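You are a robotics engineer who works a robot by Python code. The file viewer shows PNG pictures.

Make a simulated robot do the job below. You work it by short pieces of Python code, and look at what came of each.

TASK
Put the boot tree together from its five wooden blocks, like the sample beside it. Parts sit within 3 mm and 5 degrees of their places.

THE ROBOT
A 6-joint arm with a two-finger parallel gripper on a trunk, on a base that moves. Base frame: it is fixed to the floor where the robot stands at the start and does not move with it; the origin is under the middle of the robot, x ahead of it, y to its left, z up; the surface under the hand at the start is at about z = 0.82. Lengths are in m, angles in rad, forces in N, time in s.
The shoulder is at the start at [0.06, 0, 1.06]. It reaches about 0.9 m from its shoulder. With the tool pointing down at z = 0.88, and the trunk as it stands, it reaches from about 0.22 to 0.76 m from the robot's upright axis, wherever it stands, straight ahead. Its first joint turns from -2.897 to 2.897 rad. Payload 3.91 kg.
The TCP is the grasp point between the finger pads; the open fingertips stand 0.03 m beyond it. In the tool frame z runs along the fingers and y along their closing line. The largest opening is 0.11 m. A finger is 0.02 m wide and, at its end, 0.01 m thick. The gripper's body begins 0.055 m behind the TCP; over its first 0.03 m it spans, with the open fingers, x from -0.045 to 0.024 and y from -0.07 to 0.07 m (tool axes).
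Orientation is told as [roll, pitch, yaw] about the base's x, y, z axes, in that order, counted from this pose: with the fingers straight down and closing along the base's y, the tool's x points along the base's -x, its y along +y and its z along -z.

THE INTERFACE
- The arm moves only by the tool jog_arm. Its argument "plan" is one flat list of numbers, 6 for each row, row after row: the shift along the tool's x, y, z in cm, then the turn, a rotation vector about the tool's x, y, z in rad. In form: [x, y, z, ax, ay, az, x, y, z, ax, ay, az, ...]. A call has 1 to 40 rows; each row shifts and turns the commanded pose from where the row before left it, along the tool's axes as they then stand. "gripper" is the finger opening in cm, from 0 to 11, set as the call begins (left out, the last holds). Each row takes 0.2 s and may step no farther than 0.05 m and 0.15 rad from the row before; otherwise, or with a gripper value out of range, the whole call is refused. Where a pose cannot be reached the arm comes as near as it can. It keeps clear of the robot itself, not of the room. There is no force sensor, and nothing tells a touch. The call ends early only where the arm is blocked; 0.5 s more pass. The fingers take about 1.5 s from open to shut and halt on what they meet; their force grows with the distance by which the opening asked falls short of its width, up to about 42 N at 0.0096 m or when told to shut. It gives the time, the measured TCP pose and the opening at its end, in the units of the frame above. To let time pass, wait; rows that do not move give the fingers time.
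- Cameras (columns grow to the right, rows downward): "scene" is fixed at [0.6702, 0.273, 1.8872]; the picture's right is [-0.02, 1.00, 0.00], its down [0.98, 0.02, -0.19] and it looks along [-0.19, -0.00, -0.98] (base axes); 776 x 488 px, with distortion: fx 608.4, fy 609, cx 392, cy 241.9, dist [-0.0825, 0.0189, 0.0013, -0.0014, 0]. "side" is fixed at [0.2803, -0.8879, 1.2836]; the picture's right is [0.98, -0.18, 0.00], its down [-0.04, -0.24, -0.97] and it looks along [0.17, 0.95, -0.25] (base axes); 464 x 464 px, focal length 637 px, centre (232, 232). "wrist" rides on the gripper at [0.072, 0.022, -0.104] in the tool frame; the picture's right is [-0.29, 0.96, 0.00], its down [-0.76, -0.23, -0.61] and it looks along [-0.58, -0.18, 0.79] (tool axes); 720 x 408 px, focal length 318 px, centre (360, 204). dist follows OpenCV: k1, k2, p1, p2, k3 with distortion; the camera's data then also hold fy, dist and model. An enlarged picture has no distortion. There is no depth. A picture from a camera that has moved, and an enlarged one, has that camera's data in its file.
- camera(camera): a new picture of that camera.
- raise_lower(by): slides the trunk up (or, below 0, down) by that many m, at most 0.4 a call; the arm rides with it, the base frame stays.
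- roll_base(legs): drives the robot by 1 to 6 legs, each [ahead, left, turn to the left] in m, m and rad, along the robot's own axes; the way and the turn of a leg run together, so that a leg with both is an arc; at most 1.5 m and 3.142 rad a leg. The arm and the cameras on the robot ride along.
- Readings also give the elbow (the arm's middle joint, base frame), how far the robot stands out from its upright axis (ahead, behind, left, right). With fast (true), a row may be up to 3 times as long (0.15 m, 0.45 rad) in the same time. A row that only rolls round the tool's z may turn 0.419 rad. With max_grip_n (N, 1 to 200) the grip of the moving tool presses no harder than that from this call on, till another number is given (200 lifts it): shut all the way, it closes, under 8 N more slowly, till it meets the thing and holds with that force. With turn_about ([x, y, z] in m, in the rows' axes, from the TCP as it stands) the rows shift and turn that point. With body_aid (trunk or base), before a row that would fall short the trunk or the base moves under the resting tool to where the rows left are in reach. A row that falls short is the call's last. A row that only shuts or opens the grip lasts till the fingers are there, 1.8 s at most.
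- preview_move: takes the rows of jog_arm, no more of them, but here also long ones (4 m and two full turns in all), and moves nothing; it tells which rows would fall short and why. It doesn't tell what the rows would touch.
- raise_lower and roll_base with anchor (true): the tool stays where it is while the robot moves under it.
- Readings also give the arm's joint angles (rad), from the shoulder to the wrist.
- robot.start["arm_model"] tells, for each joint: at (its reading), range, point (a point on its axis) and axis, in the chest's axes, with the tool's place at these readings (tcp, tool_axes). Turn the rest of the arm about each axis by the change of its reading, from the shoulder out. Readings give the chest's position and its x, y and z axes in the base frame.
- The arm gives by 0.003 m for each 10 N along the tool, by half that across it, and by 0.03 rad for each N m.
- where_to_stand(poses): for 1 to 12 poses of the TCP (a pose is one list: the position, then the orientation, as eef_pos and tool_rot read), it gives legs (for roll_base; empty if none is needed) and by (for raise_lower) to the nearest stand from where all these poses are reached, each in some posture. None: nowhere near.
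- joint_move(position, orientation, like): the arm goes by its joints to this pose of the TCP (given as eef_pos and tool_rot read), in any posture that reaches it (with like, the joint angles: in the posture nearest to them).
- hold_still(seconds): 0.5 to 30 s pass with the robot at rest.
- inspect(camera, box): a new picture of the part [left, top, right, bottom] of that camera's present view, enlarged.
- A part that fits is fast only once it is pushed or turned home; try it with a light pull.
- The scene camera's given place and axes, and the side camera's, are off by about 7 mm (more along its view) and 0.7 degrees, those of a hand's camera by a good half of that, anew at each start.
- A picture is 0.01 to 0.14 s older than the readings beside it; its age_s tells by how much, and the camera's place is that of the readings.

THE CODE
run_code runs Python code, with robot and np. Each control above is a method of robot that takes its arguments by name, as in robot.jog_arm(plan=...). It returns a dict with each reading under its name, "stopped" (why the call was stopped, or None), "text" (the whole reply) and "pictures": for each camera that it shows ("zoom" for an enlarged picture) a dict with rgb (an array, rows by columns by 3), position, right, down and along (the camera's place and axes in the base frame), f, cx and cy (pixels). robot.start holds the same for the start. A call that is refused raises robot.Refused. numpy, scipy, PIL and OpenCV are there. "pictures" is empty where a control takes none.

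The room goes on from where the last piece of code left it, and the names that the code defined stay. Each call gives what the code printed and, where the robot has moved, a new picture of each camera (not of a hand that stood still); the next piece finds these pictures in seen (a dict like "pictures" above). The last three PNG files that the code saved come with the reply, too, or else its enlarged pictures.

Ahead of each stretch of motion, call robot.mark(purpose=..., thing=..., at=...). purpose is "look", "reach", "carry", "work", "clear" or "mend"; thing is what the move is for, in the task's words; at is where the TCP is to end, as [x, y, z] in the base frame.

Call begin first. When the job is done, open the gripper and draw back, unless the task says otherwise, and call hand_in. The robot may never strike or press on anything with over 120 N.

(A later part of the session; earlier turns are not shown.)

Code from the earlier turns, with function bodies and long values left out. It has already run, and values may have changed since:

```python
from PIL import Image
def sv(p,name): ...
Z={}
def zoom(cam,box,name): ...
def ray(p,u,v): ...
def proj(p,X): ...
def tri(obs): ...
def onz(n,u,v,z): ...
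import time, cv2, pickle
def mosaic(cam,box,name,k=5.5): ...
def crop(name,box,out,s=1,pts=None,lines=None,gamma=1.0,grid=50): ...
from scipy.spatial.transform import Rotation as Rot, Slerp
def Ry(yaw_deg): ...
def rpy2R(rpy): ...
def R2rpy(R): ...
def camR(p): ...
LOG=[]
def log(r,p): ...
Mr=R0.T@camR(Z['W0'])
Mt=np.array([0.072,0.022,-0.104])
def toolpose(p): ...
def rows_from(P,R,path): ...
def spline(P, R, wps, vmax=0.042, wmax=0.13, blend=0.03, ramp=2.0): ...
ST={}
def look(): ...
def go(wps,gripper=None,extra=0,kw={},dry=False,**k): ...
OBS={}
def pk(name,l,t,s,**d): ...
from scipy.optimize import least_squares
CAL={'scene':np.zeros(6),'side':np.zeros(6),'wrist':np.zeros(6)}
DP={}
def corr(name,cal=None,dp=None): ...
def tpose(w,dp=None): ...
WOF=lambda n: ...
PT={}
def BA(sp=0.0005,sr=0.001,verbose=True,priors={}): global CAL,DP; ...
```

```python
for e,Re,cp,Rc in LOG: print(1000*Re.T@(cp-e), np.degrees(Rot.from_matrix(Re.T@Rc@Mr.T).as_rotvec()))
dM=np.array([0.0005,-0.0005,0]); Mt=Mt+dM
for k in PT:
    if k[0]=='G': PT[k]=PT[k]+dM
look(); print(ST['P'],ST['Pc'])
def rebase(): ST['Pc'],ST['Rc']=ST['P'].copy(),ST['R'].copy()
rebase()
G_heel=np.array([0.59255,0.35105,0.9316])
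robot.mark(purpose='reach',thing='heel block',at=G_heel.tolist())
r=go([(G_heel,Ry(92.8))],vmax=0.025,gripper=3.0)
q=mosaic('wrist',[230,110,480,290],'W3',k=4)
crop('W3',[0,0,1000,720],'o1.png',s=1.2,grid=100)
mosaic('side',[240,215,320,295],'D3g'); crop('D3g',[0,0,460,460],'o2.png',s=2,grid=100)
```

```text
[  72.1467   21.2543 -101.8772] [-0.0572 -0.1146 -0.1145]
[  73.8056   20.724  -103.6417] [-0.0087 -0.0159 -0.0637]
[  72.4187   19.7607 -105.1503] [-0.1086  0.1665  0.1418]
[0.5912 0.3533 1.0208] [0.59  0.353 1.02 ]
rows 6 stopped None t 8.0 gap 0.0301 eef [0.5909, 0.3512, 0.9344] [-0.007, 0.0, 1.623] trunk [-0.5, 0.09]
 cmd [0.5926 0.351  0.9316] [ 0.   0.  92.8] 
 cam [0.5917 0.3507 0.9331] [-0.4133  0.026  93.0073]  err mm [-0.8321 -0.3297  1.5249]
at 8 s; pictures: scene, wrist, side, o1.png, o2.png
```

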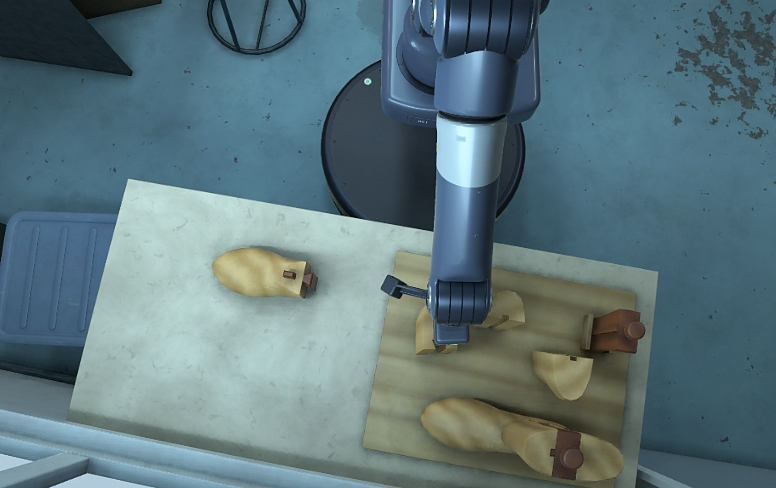

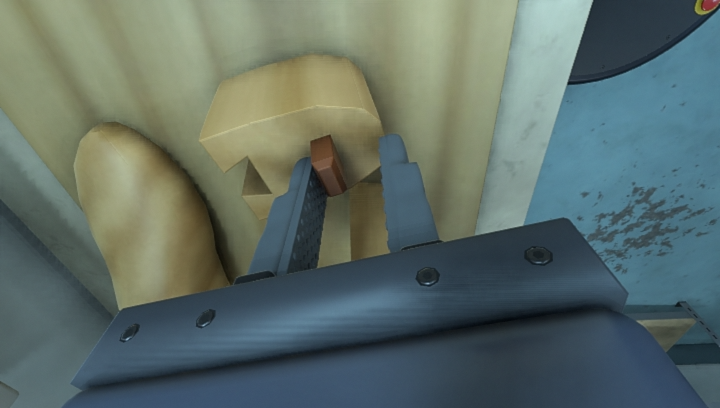

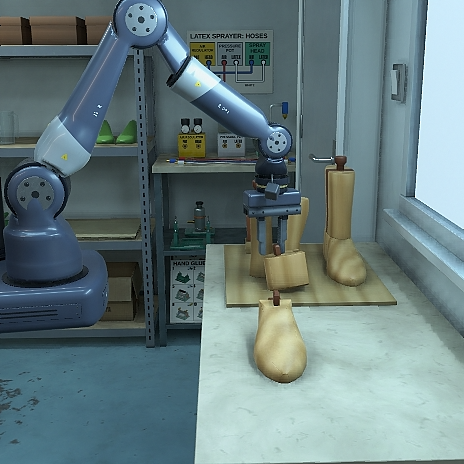

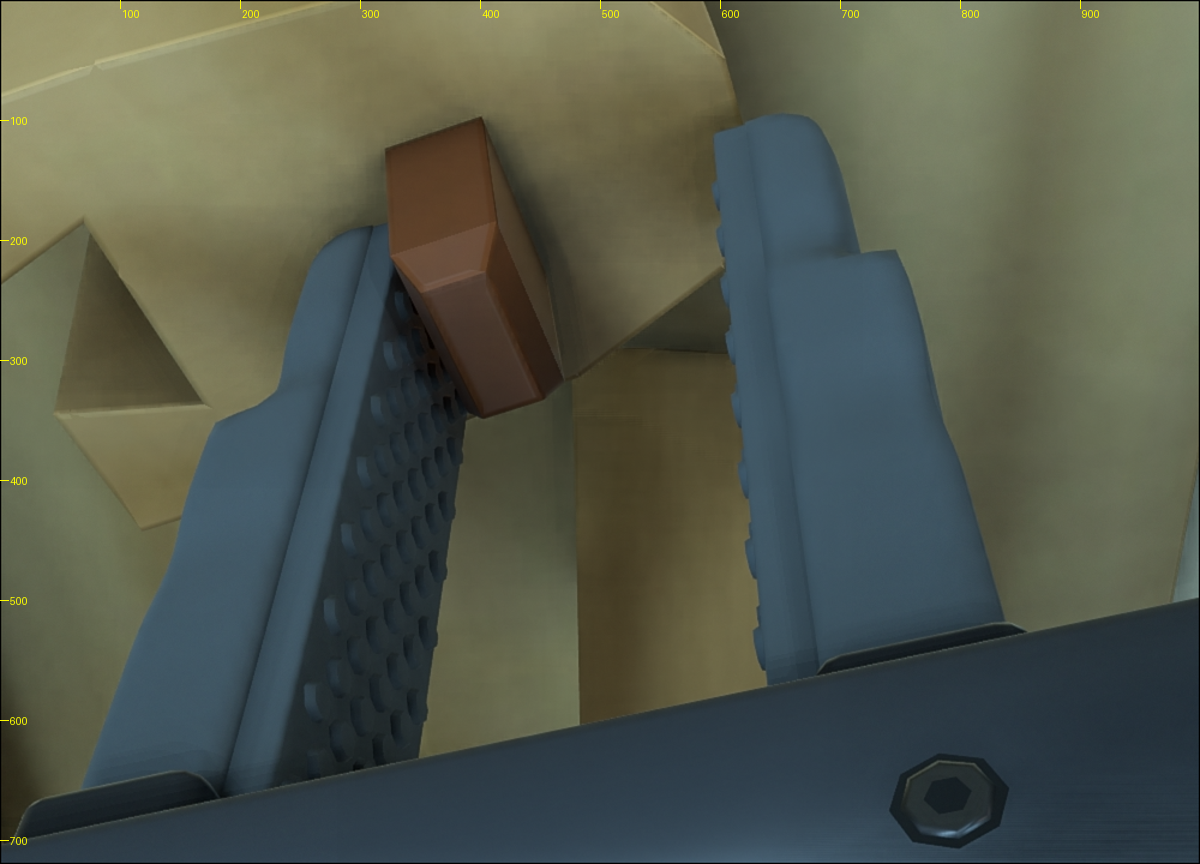

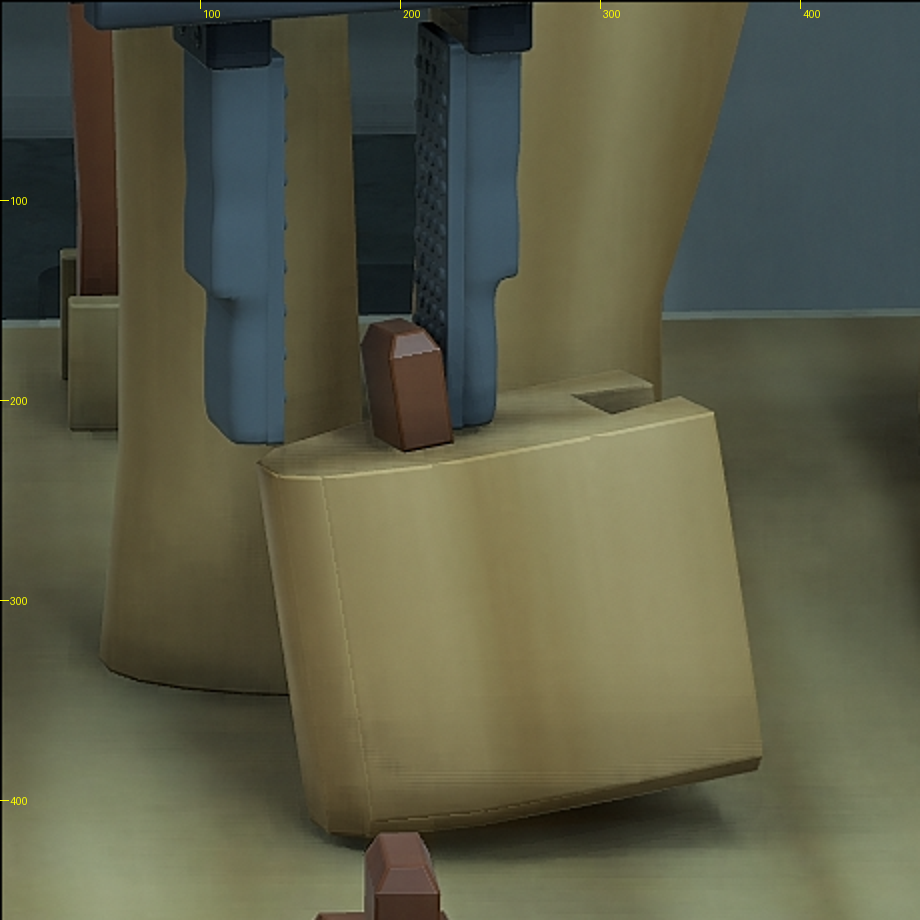

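```python
print(ST['r']['text'])
r=robot.camera(camera='wrist'); print(r['text']); look(); print(ST['P'],np.degrees(R2rpy(ST['R'])))
q=mosaic('wrist',[180,40,420,240],'W3b',k=4)
old=[k for k in PT if k[0] in 'hv']
def ov(name,pts): 
    c=corr(name); return {k:proj(c,v) for k,v in pts.items()}
T,R=toolpose(Z['W3'])
fing={f'f{i}':T+R@np.array([sx*0.01,sy*0.015,0.03]) for i,(sx,sy) in enumerate([(1,1),(1,-1),(-1,1),(-1,-1)])}
print(fing)
crop('D3g',[80,120,420,440],'o2.png',s=3.2,grid=100,pts=ov('D3g',{**{k:PT[k] for k in ['hA','hF','v2','v3','ht_b_mm','ht_b_pm','ht_t_mm','sA0']},**fing}))
crop('W3b',[0,0,960,800],'o1.png',s=1.3,grid=100,pts=ov('W3b',fing))
```

```text
t: 8.0
eef_pos: [0.5909, 0.3512, 0.9344]
tool_rot: [-0.007, 0.0, 1.623]
finger_gap: 0.0301
joint angles: [0.0, 0.672, 0.0, 1.536, 0.002, 0.927, -1.627]
elbow: [0.3391, 0.3525, 1.3641]
joints allow a turn about the tool's z of: [4.538, -1.396]
trunk travel left (down, up): [-0.5, 0.09]
robot x, y, heading: [0.07, 0.3531, -0.002]
stands out: [0.575, 0.296, 0.296, 0.296]
chest position: [0.075, 0.3508, 1.0608]
chest axes: [[1.0, -0.0031, -0.0008], [0.0031, 1.0, -0.0004], [0.0008, 0.0004, 1.0]]
taken
[0.5917 0.3507 0.9331] [-0.4133  0.026  93.0073]
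{'f0': array([0.5775, 0.3399, 0.903 ]), 'f1': array([0.6074, 0.3415, 0.9032]), 'f2': array([0.5764, 0.3599, 0.903 ]), 'f3': array([0.6064, 0.3615, 0.9032])}
at 8 s; pictures: o2.png, o1.png
```

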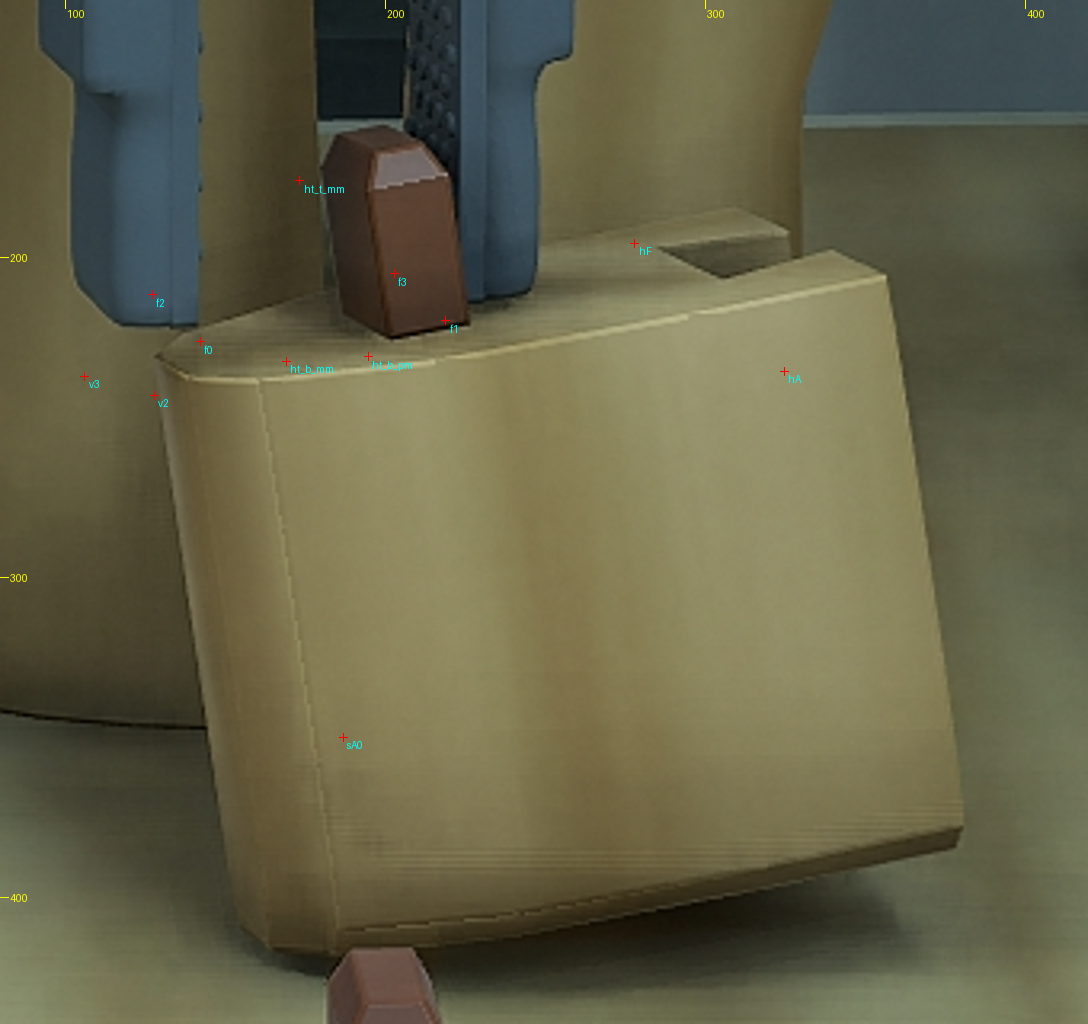

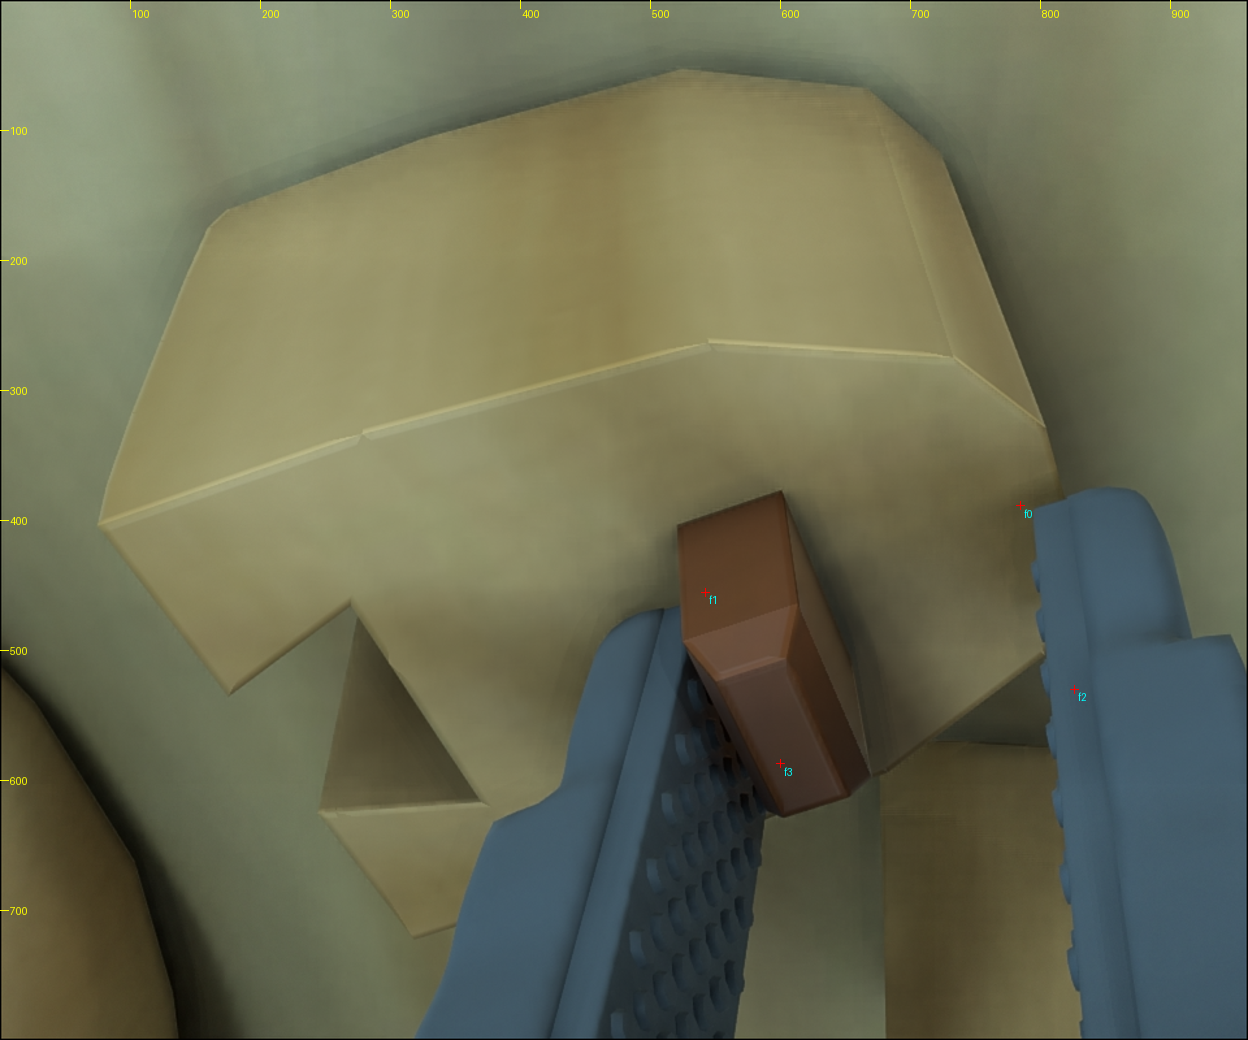

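```python
def pts(l,t,s,**d): return {k:np.array([(x+0.5)/s-0.5+l,(y+0.5)/s-0.5+t]) for k,(x,y) in d.items()}
def frame(o,yaw): return np.array(o,float),Rot.from_euler('z',yaw,degrees=True).as_matrix()
HF0=frame([0.59255,0.35105,0.8994],2.8)   # heel frame: tenon base centre, x toward the slot
HM={k:HF0[1].T@(PT[k]-HF0[0]) for k in PT if k[0] in 'hv'}
def fit(model,obs,F0,verbose=True,prior=None):
    cs={n:corr(n) for n in obs}
    def res(x):
        R=Rot.from_rotvec(x[3:]).as_matrix()@F0[1]; o=F0[0]+x[:3]
        e=[proj(cs[n],o+R@model[k])-uv for n in obs for k,uv in obs[n].items()]
        if prior is not None: e.append(x/np.array(prior))
        return np.concatenate(e)
    s=least_squares(res,np.zeros(6),x_scale=1e-3,loss='soft_l1',f_scale=2); x=s.x
    F=(F0[0]+x[:3],Rot.from_rotvec(x[3:]).as_matrix()@F0[1])
    if verbose: print(list(obs),'o',(F[0]*1000).round(1),'rpy',Rot.from_matrix(F[1]).as_euler('xyz',degrees=True).round(2),'rms',np.sqrt((s.fun**2).mean()).round(2),'sd',(np.sqrt(np.diag(np.linalg.pinv(s.jac.T@s.jac)))*1000).round(1))
    return F
ow=pts(0,0,1.3,hA=(99,524),hB=(229,694),hC=(351,600),hD=(486,804),hE=(319,811),hF=(413,938),ht_b_pm=(677,525),ht_b_mm=(782,490),ht_s_pm=(683,642),ht_s_mm=(798,603),v1=(709,340),v2=(955,357),v3=(1046,428))
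od=pts(80,120,3.2,hA=(887,276),hB=(834,250),hC=(725,278),hD=(657,248),hE=(789,232),hF=(738,208),ht_b_mm=(392,338),ht_b_pm=(470,324),ht_s_mm=(371,189),ht_s_pm=(449,175),v2=(259,380),v3=(188,376))
Fw=fit(HM,{'W3b':ow},HF0);Fd=fit(HM,{'D3g':od},HF0);Fb=fit(HM,{'W3b':ow,'D3g':od},HF0)
print('back bottom',Fw[0]+Fw[1]@np.array([-0.026,0,-0.0709]))
for k in HM: print(k,(HM[k]*1000).round(1))
mosaic('side',[232,175,312,255],'D3h'); mosaic('scene',[400,280,540,370],'S3')
T,R=toolpose(Z['W3'])
crop('D3h',[0,0,460,460],'o2.png',s=2.2,grid=100,pts=ov('D3h',{k:T+R@PT[k] for k in PT if k[0]=='G'}))
crop('S3',[0,0,780,500],'o1.png',s=1.5,grid=100,pts=ov('S3',{k:PT[k] for k in ['hA','hF','sA','sF','sF0','sE']}))
```

```text
['W3b'] o [602.2 343.8 901.8] rpy [-7.06 -6.44  3.09] rms 0.93 sd [0.1 0.1 0.2 3.7 3.1 1.7]
['D3g'] o [602.7 341.7 903.7] rpy [-7.47 -6.55  2.97] rms 0.36 sd [1.7 6.2 1.9 8.3 4.5 7.5]
['W3b', 'D3g'] o [602.  343.4 902.8] rpy [-7.06 -6.06  3.22] rms 2.03 sd [0.1 0.1 0.2 4.1 2.8 1.6]
back bottom [0.5848 0.3341 0.829 ]
hA [ 50.4 -27.2  -0.2]
hB [50.3 -7.8 -0.2]
hC [ 35.1 -12.9   0.1]
hD [35.1 12.9 -0.1]
hE [50.3  8.1 -0.2]
hF [50.4 27.5 -0.2]
ht_b_pm [ 5.  -9.9  0. ]
ht_b_mm [ -5.  -10.    0.3]
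ht_s_pm [ 5.  -9.8 17.9]
ht_s_mm [-5.  -9.8 18.1]
ht_s_pp [ 4.9  9.9 18.1]
ht_s_mp [-5.   9.8 18.1]
ht_t_pm [ 2.7 -7.6 21.5]
ht_t_mm [-2.8 -7.7 21.5]
v1 [ -4.1 -25.1   0.2]
v2 [-23.  -16.5  -0.4]
v3 [-28.8  -7.5  -0.4]
v4 [-28.9   7.2  -0. ]
v5 [-22.9  16.6   0.1]
v6 [-3.9 24.9  0.1]
ht_b_mp [-4.9  9.9  0.2]
ht_t_mp [-2.7  7.4 22.1]
ht_t_pp [ 2.9  7.2 22. ]
Traceback (most recent call last):
  File "code18", line 25, in <module>
    crop('S3',[0,0,780,500],'o1.png',s=1.5,grid=100,pts=ov('S3',{k:PT[k] for k in ['hA','hF','sA','sF','sF0','sE']}))
                                                                   ~~^^^
KeyError: 'sF0'
at 8 s; pictures: o2.png
```

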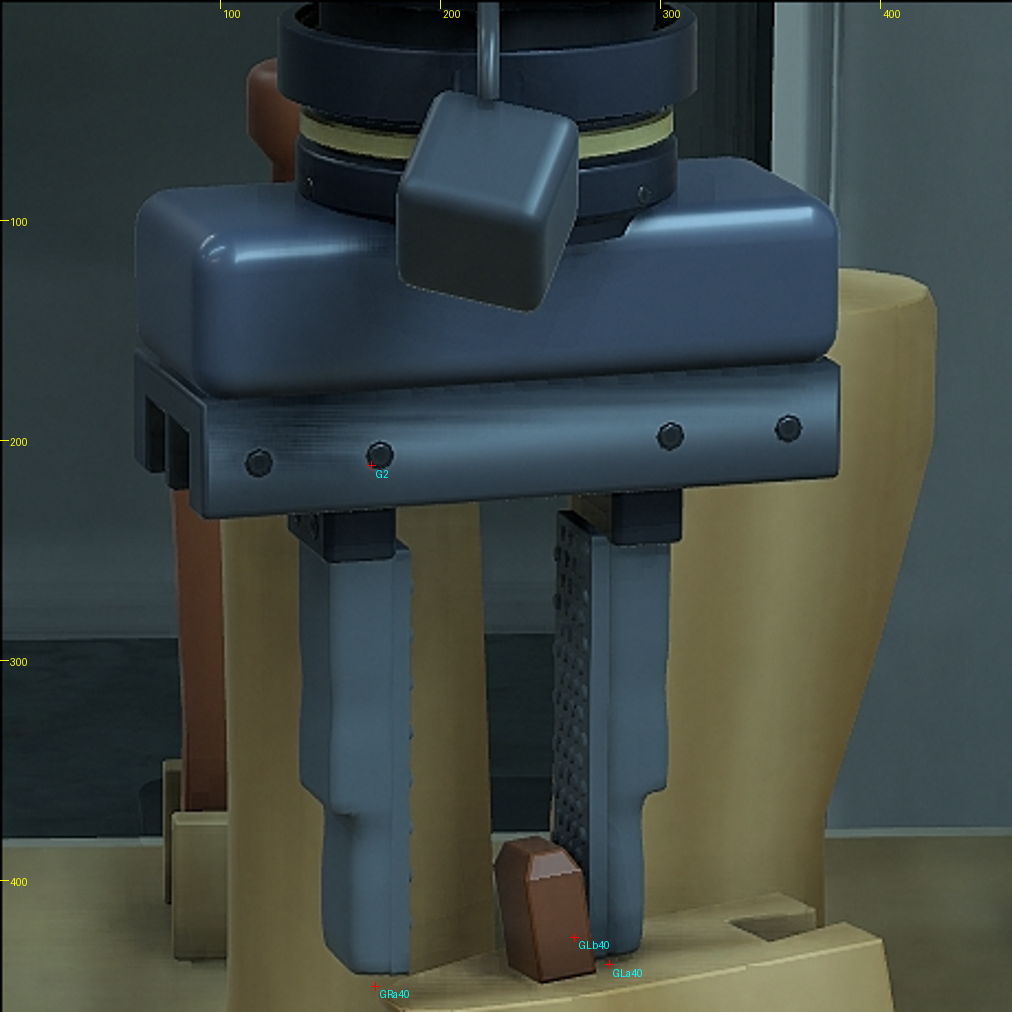

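```python
crop('S3',[0,0,780,500],'o1.png',s=1.5,grid=100,pts=ov('S3',{k:PT[k] for k in ['hA','hF','sA','sF','sE']}))
piv=np.array([-0.022,0.016,-0.0709]); pw=Fb[0]+Fb[1]@piv; print(pw, pw-Rot.from_euler('z',3.5,degrees=True).apply(piv))
# difference of the side view against the first one
def warp_to(a,b):
    A,B=Z[a],Z[b]; s=B['f']/A['f']; M=np.array([[s,0,B['cx']-s*A['cx']],[0,s,B['cy']-s*A['cy']]])
    return cv2.warpAffine(A['rgb'],M,B['rgb'].shape[1::-1],flags=cv2.INTER_CUBIC)
a=warp_to('D0','D3g'); b=Z['D3g']['rgb']
Image.fromarray(np.hstack([a,b,np.clip(128+3*(b.astype(int)-a),0,255).astype(np.uint8)])).save('o2.png')
P0=np.array([0.5912,0.3533,1.0208])
print(np.array(rows_from(P0,Ry(91.9),spline(P0,Ry(91.9),[(G_heel,Ry(92.8))],vmax=0.025))).reshape(-1,6))
```

```text
[0.5874 0.3498 0.8286] [0.6103 0.3351 0.8995]
[[ 0.0143 -0.008   0.5575  0.      0.     -0.001 ]
 [ 0.043  -0.0239  1.6725  0.      0.     -0.0029]
 [ 0.0575 -0.0316  2.23    0.      0.     -0.0039]
 [ 0.0576 -0.0314  2.23    0.      0.     -0.0039]
 [ 0.0433 -0.0234  1.6725  0.      0.     -0.0029]
 [ 0.0145 -0.0078  0.5575  0.      0.     -0.001 ]]
at 8 s; pictures: o1.png, o2.png
```

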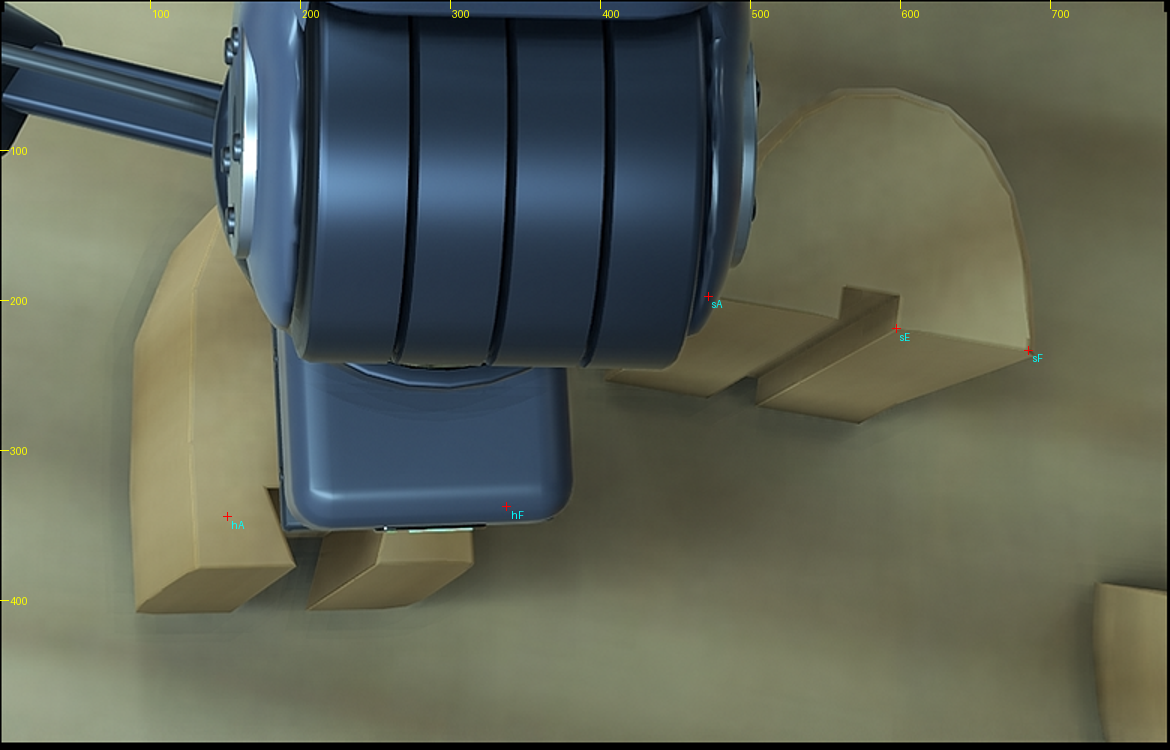

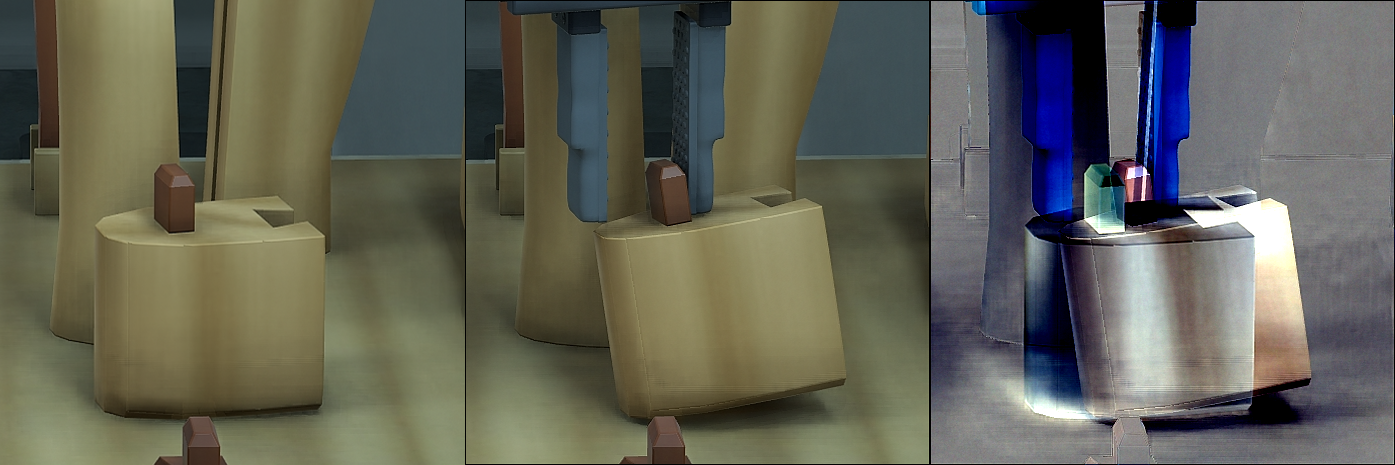

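```python
tg=np.array([0.6103,0.3351,0.938])
robot.mark(purpose='mend',thing='heel block',at=tg.tolist())
r=go([(tg,Ry(93.0))],vmax=0.005)
mosaic('wrist',[180,40,420,240],'W4',k=4); mosaic('side',[245,190,325,295],'D4g')
T,R=toolpose(Z['W4'])
Fp=frame([0.6103,0.3351,0.8994],3.2)
mp={k:Fp[0]+Fp[1]@v for k,v in HM.items() if k in ['hA','hB','hC','hD','hE','hF','v1','v2','v3','ht_b_mm','ht_b_pm']}
crop('W4',[0,0,960,800],'o1.png',s=1.3,grid=100,pts=ov('W4',mp))
crop('D4g',[0,0,440,580],'o2.png',s=2.2,grid=100,pts=ov('D4g',{**mp,'G2':T+R@PT['G2']}))
```

```text
rows 7 stopped None t 9.8 gap 0.0296 eef [0.6085, 0.3356, 0.9374] [0.002, -0.002, 1.625] trunk [-0.5, 0.09]
 cmd [0.6103 0.3351 0.938 ] [ 0.  0. 93.] 
 cam [0.6086 0.3347 0.9378] [ 0.1467 -0.111  92.9858]  err mm [-1.6822 -0.3913 -0.2141]
at 10 s; pictures: scene, wrist, side, o1.png, o2.png
```

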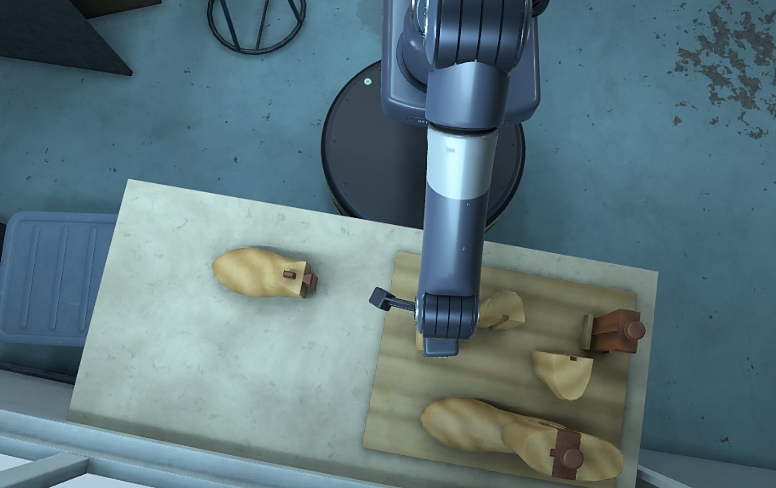

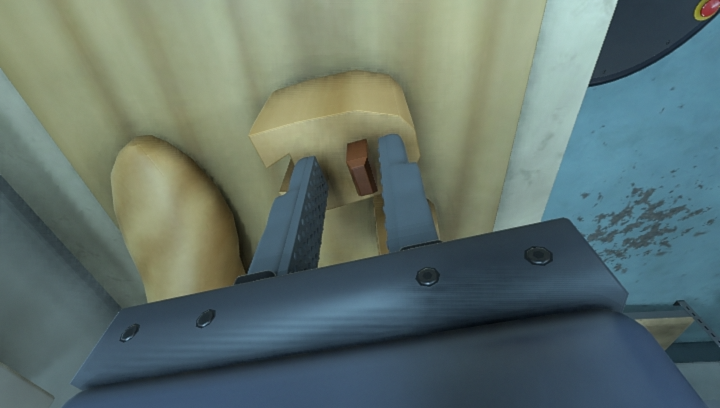

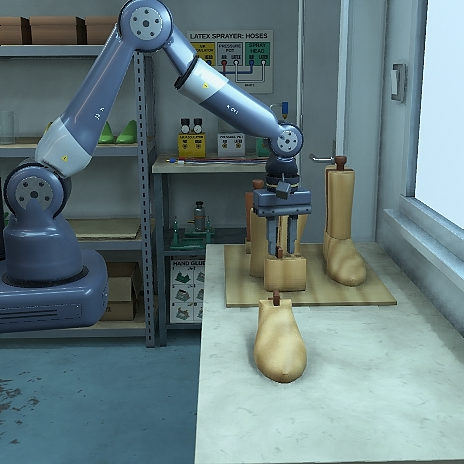

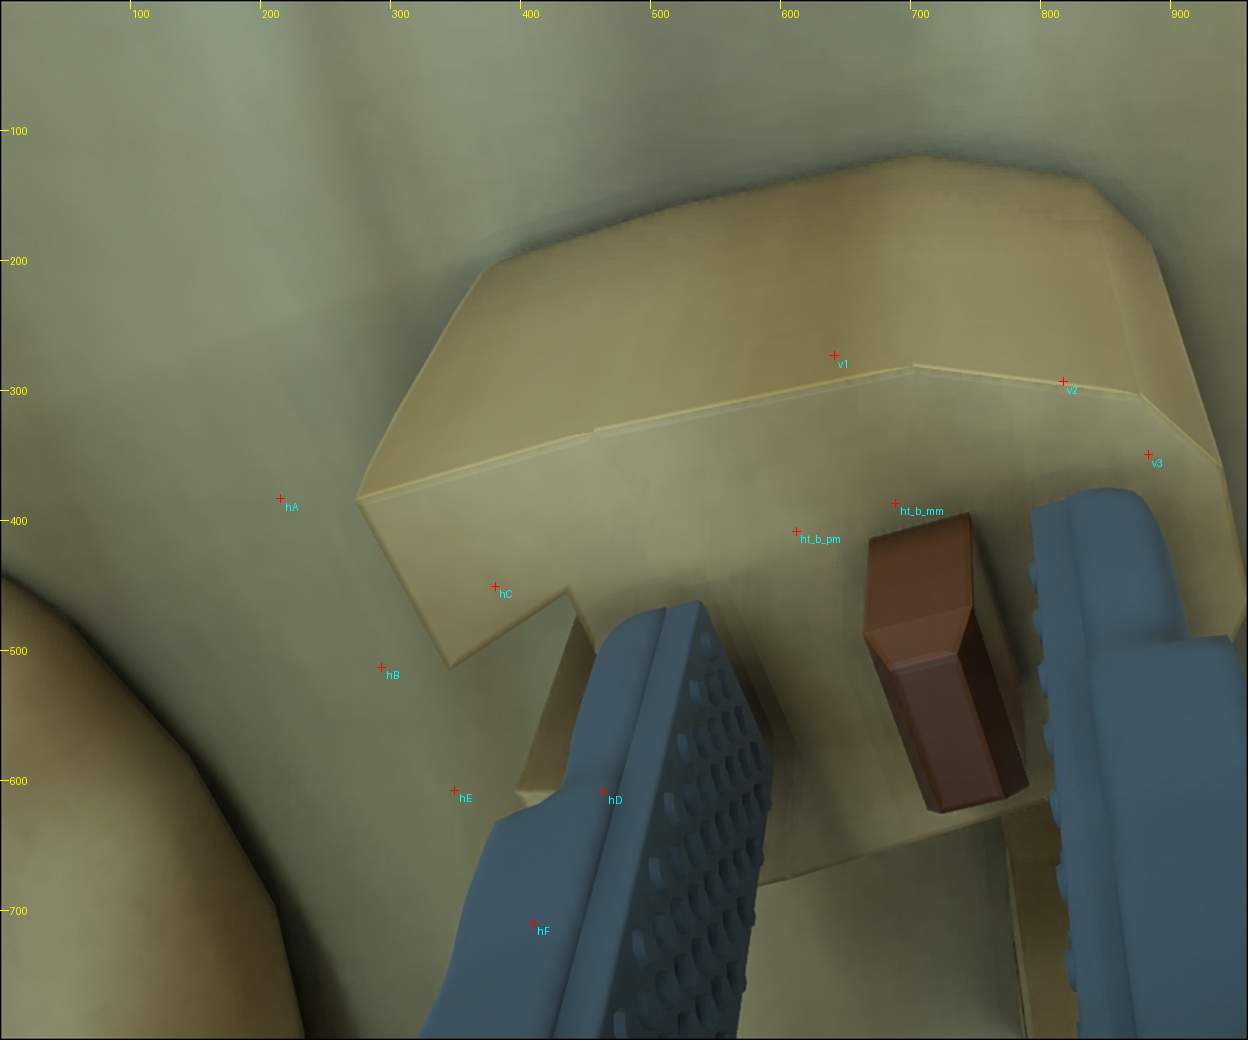

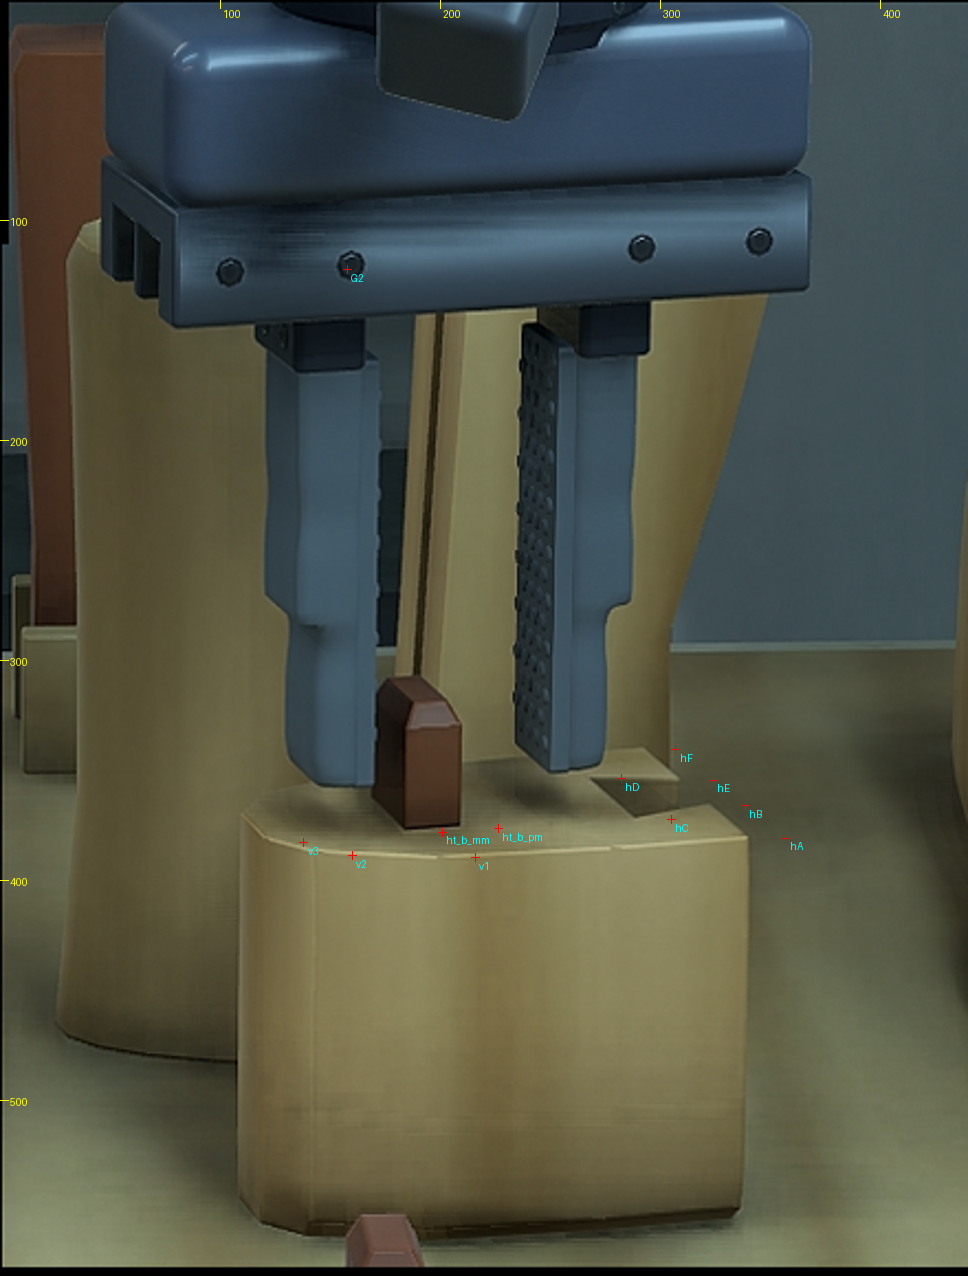

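```python
ow4=pts(0,0,1.3,hA=(356,499),hB=(449,669),hC=(568,589),hE=(515,790),ht_b_pm=(869,539),ht_b_mm=(969,512),ht_s_pm=(863,634),ht_s_mm=(973,606),ht_s_mp=(1029,786),ht_s_pp=(927,810),v1=(913,365),v2=(1141,395),v3=(1222,468))
od4=pts(0,0,2.2,hA=(748,836),hB=(711,804),hC=(636,818),hD=(590,777),hE=(679,778),hF=(644,747),ht_b_mm=(405,828),ht_b_pm=(461,826),ht_s_mm=(406,728),ht_s_pm=(462,725),v2=(316,852))
F1=fit(HM,{'W4':ow4},Fp);F2=fit(HM,{'D4g':od4},Fp);F3=fit(HM,{'W4':ow4,'D4g':od4},Fp,prior=[1,1,1e-4,1e-4,1e-4,1])
F1=fit(HM,{'W4':ow4},Fp,prior=[1,1,1,1e-4,1e-4,1])
for k in ow4:
    OBS[('W4',k+'_4')]=ow4[k]
for k in od4: OBS[('D4g',k+'_4')]=od4[k]
pk('D4g',0,0,2.2,G1=(230,271),G2=(350,264),G3=(641,247),G4=(759,241),GRa30=(374,786),GLa30=(552,772),GLb30=(516,742))
pk('W4',0,0,1.3,GRa30=(1031,509),GLa30=(700,600),GLb30=(773,762))
mosaic('wrist',[100,230,580,350],'W4s',k=3)
crop('W4s',[0,0,1440,400],'o1.png',s=1,grid=100)
crop('D0g',[0,0,460,600],'o2.png',s=2,grid=100)
crop('W0',[200,150,2000,920],'o3.png',s=0.8,grid=100,gamma=0.7)
```

```text
['W4'] o [604.  337.7 899.1] rpy [0.05 0.1  2.36] rms 0.53 sd [0.1 0.1 0.2 5.  3.2 2. ]
['D4g'] o [605.4 339.9 898.9] rpy [-0.01 -0.05  2.3 ] rms 0.31 sd [2.  7.1 2.2 8.5 5.2 7.6]
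['W4', 'D4g'] o [604.  337.6 899.4] rpy [0.   0.   2.32] rms 1.04 sd [0.  0.1 0.1 0.1 0.1 1.3]
['W4'] o [604.  337.8 899.1] rpy [0.   0.   2.31] rms 0.49 sd [0.  0.1 0.2 0.1 0.1 1.4]
at 10 s; pictures: o1.png, o2.png, o3.png
```

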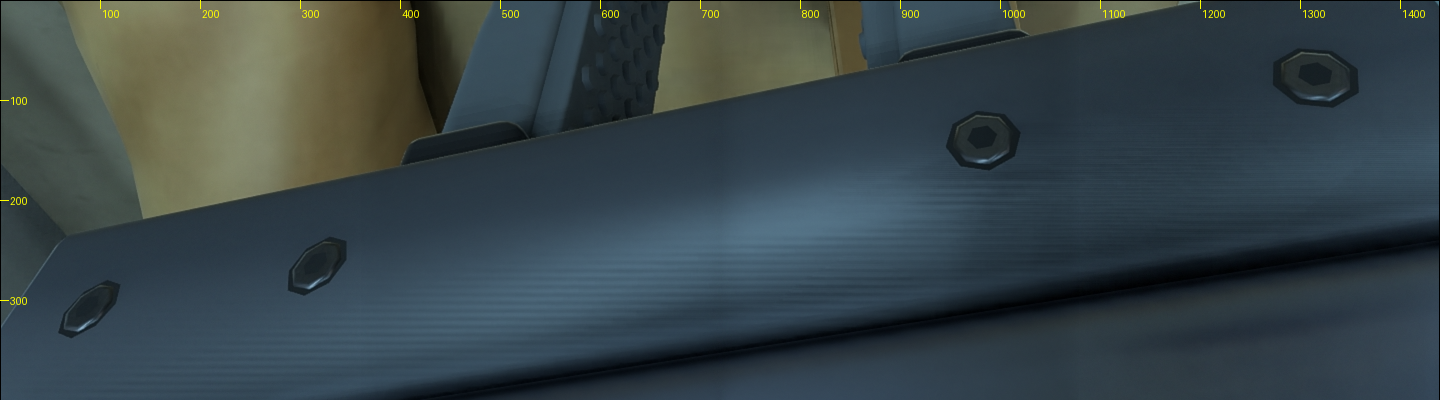

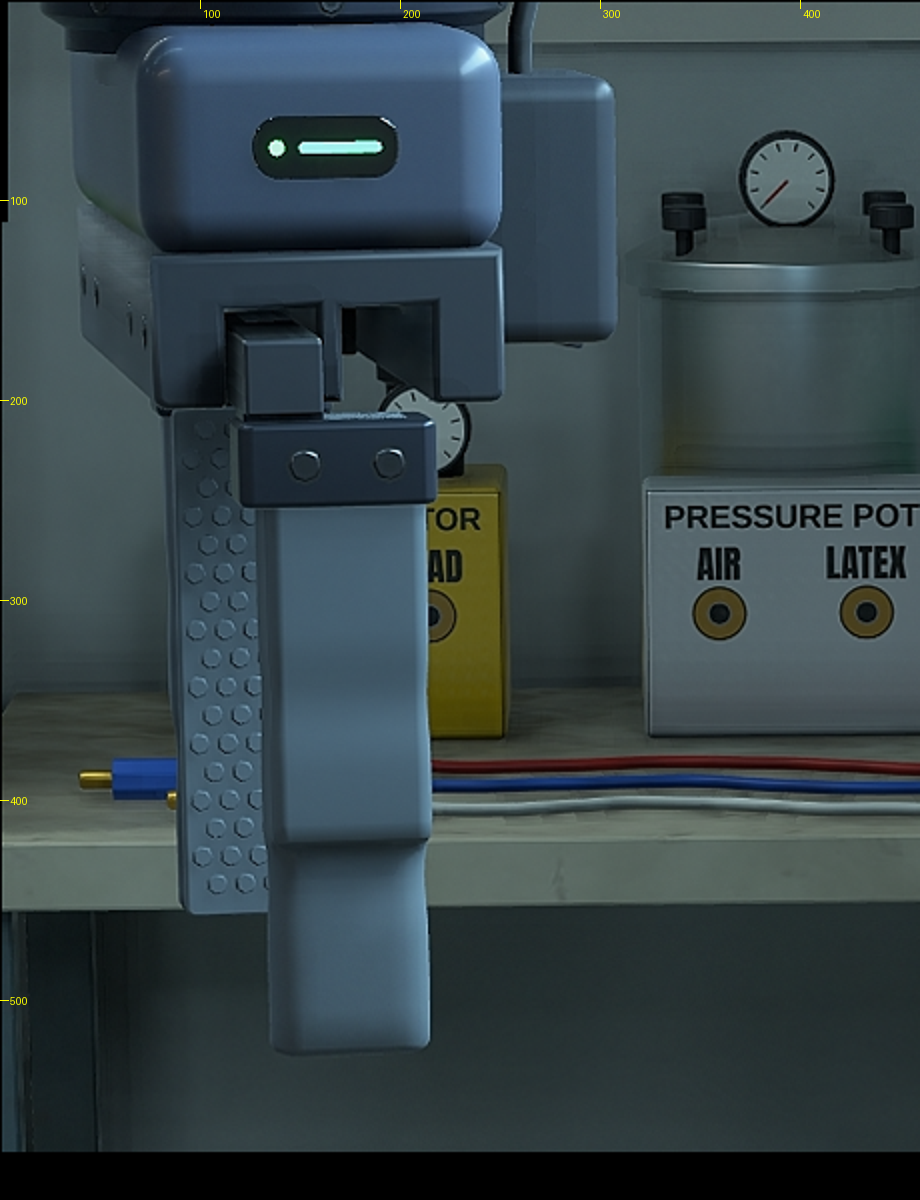

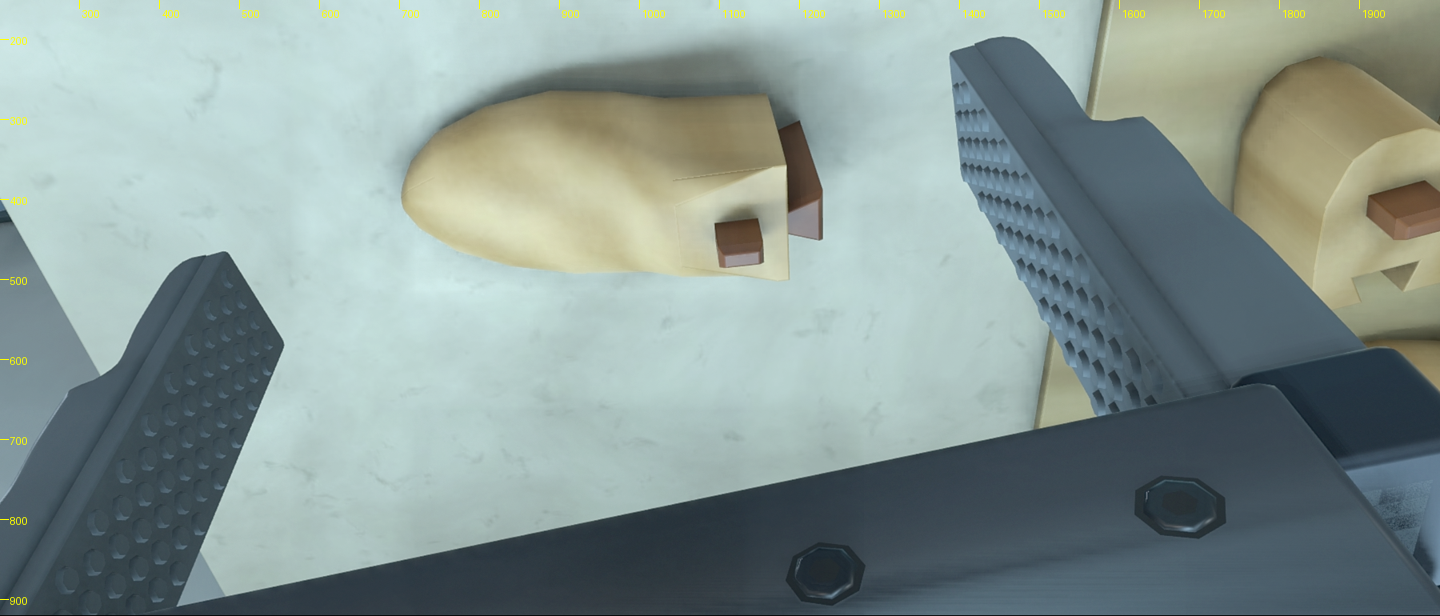

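```python
import re
WOF=lambda n:'W'+re.match(r'[A-Z](\d+)',n).group(1)
def corr(name,cal=None,dp=None):
    p=Z[name] if isinstance(name,str) else name
    c=(cal or CAL)[p['cam']]; R=camR(p); P=np.array(p['position'],float)
    if p['cam']=='wrist' and isinstance(name,str):
        d=(DP if dp is None else dp).get(WOF(name))
        if d is not None:
            T,_=toolpose(p); Q=Rot.from_rotvec(d[3:]).as_matrix(); P=T+d[:3]+Q@(P-T); R=Q@R
    P=P+R@c[:3]; R=R@Rot.from_rotvec(c[3:]).as_matrix()
    q=dict(p); q.update(position=P,right=R[:,0],down=R[:,1],along=R[:,2]); return q
pk('W4s',0,0,1,G1=(1315,75),G2=(982,138),G3=(317,264),G4=(90,307))
pk('D0g',0,0,2,G1=(84,275),G2=(97,292),G3=(130,318),G4=(144,336),GRa110=(186,913))
pk('W0',200,150,0.8,GRa110=(950,52))
pk('D3h',0,0,2.2,G1=(259,463),G2=(380,454),G3=(670,436),G4=(788,428),GRa30=(408,973))
for k in ow: OBS[('W3b',k+'_3')]=ow[k]
for k in od: OBS[('D3g',k+'_3')]=od[k]
PT.update(G1=np.array([.023,.046,-.064]),G3=np.array([.023,-.026,-.064]),G4=np.array([.023,-.046,-.064]),GRa110=np.array([.01,.055,.03]),GRa30=np.array([.01,.015,.03]),GLa30=np.array([.01,-.015,.03]),GLb30=np.array([-.01,-.015,.03]))
BA(sp=0.0008,sr=0.0015)
for k in sorted(PT):
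    if k[0] in 'Gf' or k in('hA','hF','hA_4','ht_b_mm_4','ht_b_pm_4','sA','sA0','kA'): print(k,(PT[k]*1000).round(1))
```

```text
W2 26 rms 0.51 []
W1 46 rms 0.4 []
S0 61 rms 0.49 []
W0 35 rms 0.49 []
D0 47 rms 0.37 []
D2g 7 rms 0.32 []
W4 12 rms 0.34 []
D4g 16 rms 0.26 []
W4s 4 rms 1.35 [('G4', [0.7, -2.9])]
D0g 5 rms 0.82 []
D3h 5 rms 0.47 []
W3b 12 rms 0.1 []
D3g 12 rms 0.34 []
cost 51.71630678945322
scene [-3.9413 -1.1269  6.1862 -4.1893  1.6616  3.2094] +- [2.2 2.1 3.1 2.1 2.2 2.4]
side [-0.9527 -0.4562  0.4573 -7.051   4.2716  9.1932] +- [3.  3.2 3.2 1.7 2.3 1.8]
wrist [ 4.2161 -1.7671 -3.2019 -1.663  -1.2577 -2.9387] +- [0.7 1.9 2.2 1.8 1.8 2.2]
W0 [ 0.3623 -0.2615  0.5982  0.1802  0.8799 -0.2088]
W1 [-0.2728  0.5489 -0.3191 -0.0072 -0.4529 -0.646 ]
W2 [-0.7343 -0.1816 -0.8509  0.5687 -0.6998  0.9253]
W3 [ 0.5429  0.0221  0.7554  0.1842  0.7654 -0.0113]
W4 [ 0.121  -0.0482 -0.0931 -0.2325 -0.6103  0.0364]
G1 [ 23.3  45.5 -64.5]
G2 [ 23.2  24.9 -64.2]
G3 [ 23.2 -25.4 -64.3]
G4 [ 23.1 -46.2 -64. ]
GLa30 [  9.5 -16.2  29.7]
GLa40 [  9.4 -21.1  29.7]
GLb30 [ -9.4 -16.   29.8]
GLb40 [-10.3 -21.2  30.5]
GRa110 [10.  55.5 29.5]
GRa30 [ 9.5 15.6 29.7]
GRa40 [ 9.5 20.4 30. ]
fA [514.8 126.2 889.9]
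fB [568.9 117.2 889.7]
ft_b_mm [532.1  93.2 890.2]
ft_b_mp [534.9 110.6 890.3]
ft_b_pp [544.5 108.8 889.9]
ft_s_mm [532.1  93.1 908.1]
ft_s_mp [535.1 110.5 907.8]
ft_s_pm [541.7  91.4 908. ]
ft_s_pp [544.6 109.  907.9]
ft_t_mm [534.5  94.6 911.5]
ft_t_mp [536.5 108.3 912. ]
ft_t_pm [540.1  93.7 911.7]
ft_t_pp [542.2 107.3 912.2]
hA [644.1 326.2 898.3]
hA_4 [656.1 312.6 898.6]
hF [641.4 380.8 898.3]
ht_b_mm_4 [600.1 327.5 899.1]
ht_b_pm_4 [610.1 328.2 898.6]
kA [593.7 612.3 977.9]
sA [605.2 408.4 978.3]
sA0 [612.9 409.7 827.4]
at 10 s; pictures: none, as the robot has not moved
```

```python
HF0=frame((PT['ht_s_mm']+PT['ht_s_pp']+PT['ht_s_mp']+PT['ht_s_pm'])/4-[0,0,0.018],2.8)
HM={k:HF0[1].T@(PT[k]-HF0[0]) for k in PT if k[0] in 'hv' and not k[-1].isdigit() or k in ['v1','v2','v3','v4','v5','v6']}
F4=fit(HM,{'W4':ow4,'D4g':od4},Fp,prior=[1,1,1,1e-4,1e-4,1])
T,R=tpose('W4'); print(T,np.degrees(R2rpy(R)))
ST['Pc']=T.copy(); ST['Rc']=Ry(93.0)
tg=F4[0]+[0,0,0.0338]; print(tg)
robot.mark(purpose='mend',thing='heel block',at=tg.tolist())
r=go([(tg,Ry(92.3))],vmax=0.004)
robot.mark(purpose='reach',thing='heel block',at=tg.tolist())
r=robot.jog_arm(plan=[0]*6,gripper=0); print(r['text'])
mosaic('wrist',[180,40,420,240],'W5',k=4); mosaic('side',[240,192,320,297],'D5g')
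mp={k:F4[0]+F4[1]@v for k,v in HM.items() if k in ['hA','hB','hC','hD','hE','hF','v1','v2','v3','ht_b_mm','ht_b_pm']}
T,R=toolpose(Z['W5']);print(T)
crop('W5',[0,0,960,800],'o1.png',s=1.3,grid=100,pts=ov('W5',mp))
crop('D5g',[0,0,440,580],'o2.png',s=2.2,grid=100,pts=ov('D5g',{**mp,'G2':T+R@PT['G2']}))
```

```text
['W4', 'D4g'] o [604.6 337.8 898.8] rpy [-0.   -0.    2.33] rms 0.44 sd [0.  0.1 0.1 0.1 0.1 1.3]
[0.6087 0.3347 0.9377] [ 0.1125 -0.0958 92.988 ]
[0.6046 0.3378 0.9326]
rows 4 stopped None t 10.8 gap 0.0296 eef [0.6057, 0.3384, 0.9321] [0.003, 0.0, 1.614] trunk [-0.5, 0.09]
 cmd [0.6046 0.3378 0.9326] [ 0.   0.  92.3] 
 cam [0.6051 0.3396 0.9328] [ 0.1474 -0.108  92.5674]  err mm [0.4274 1.7676 0.1365]
t: 11.6
eef_pos: [0.6053, 0.3387, 0.9326]
tool_rot: [0.003, 0.0, 1.614]
finger_gap: 0.0096
joint angles: [0.024, 0.703, 0.0, 1.482, 0.003, 0.958, -1.644]
elbow: [0.3473, 0.3461, 1.3554]
joints allow a turn about the tool's z of: [4.538, -1.222]
trunk travel left (down, up): [-0.5, 0.09]
robot x, y, heading: [0.07, 0.3532, -0.002]
stands out: [0.588, 0.296, 0.296, 0.296]
chest position: [0.0749, 0.3509, 1.0607]
chest axes: [[1.0, -0.0029, -0.0008], [0.0029, 1.0, -0.0005], [0.0008, 0.0005, 1.0]]
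[0.6047 0.3399 0.9332]
at 12 s; pictures: scene, wrist, side, o1.png, o2.png
```

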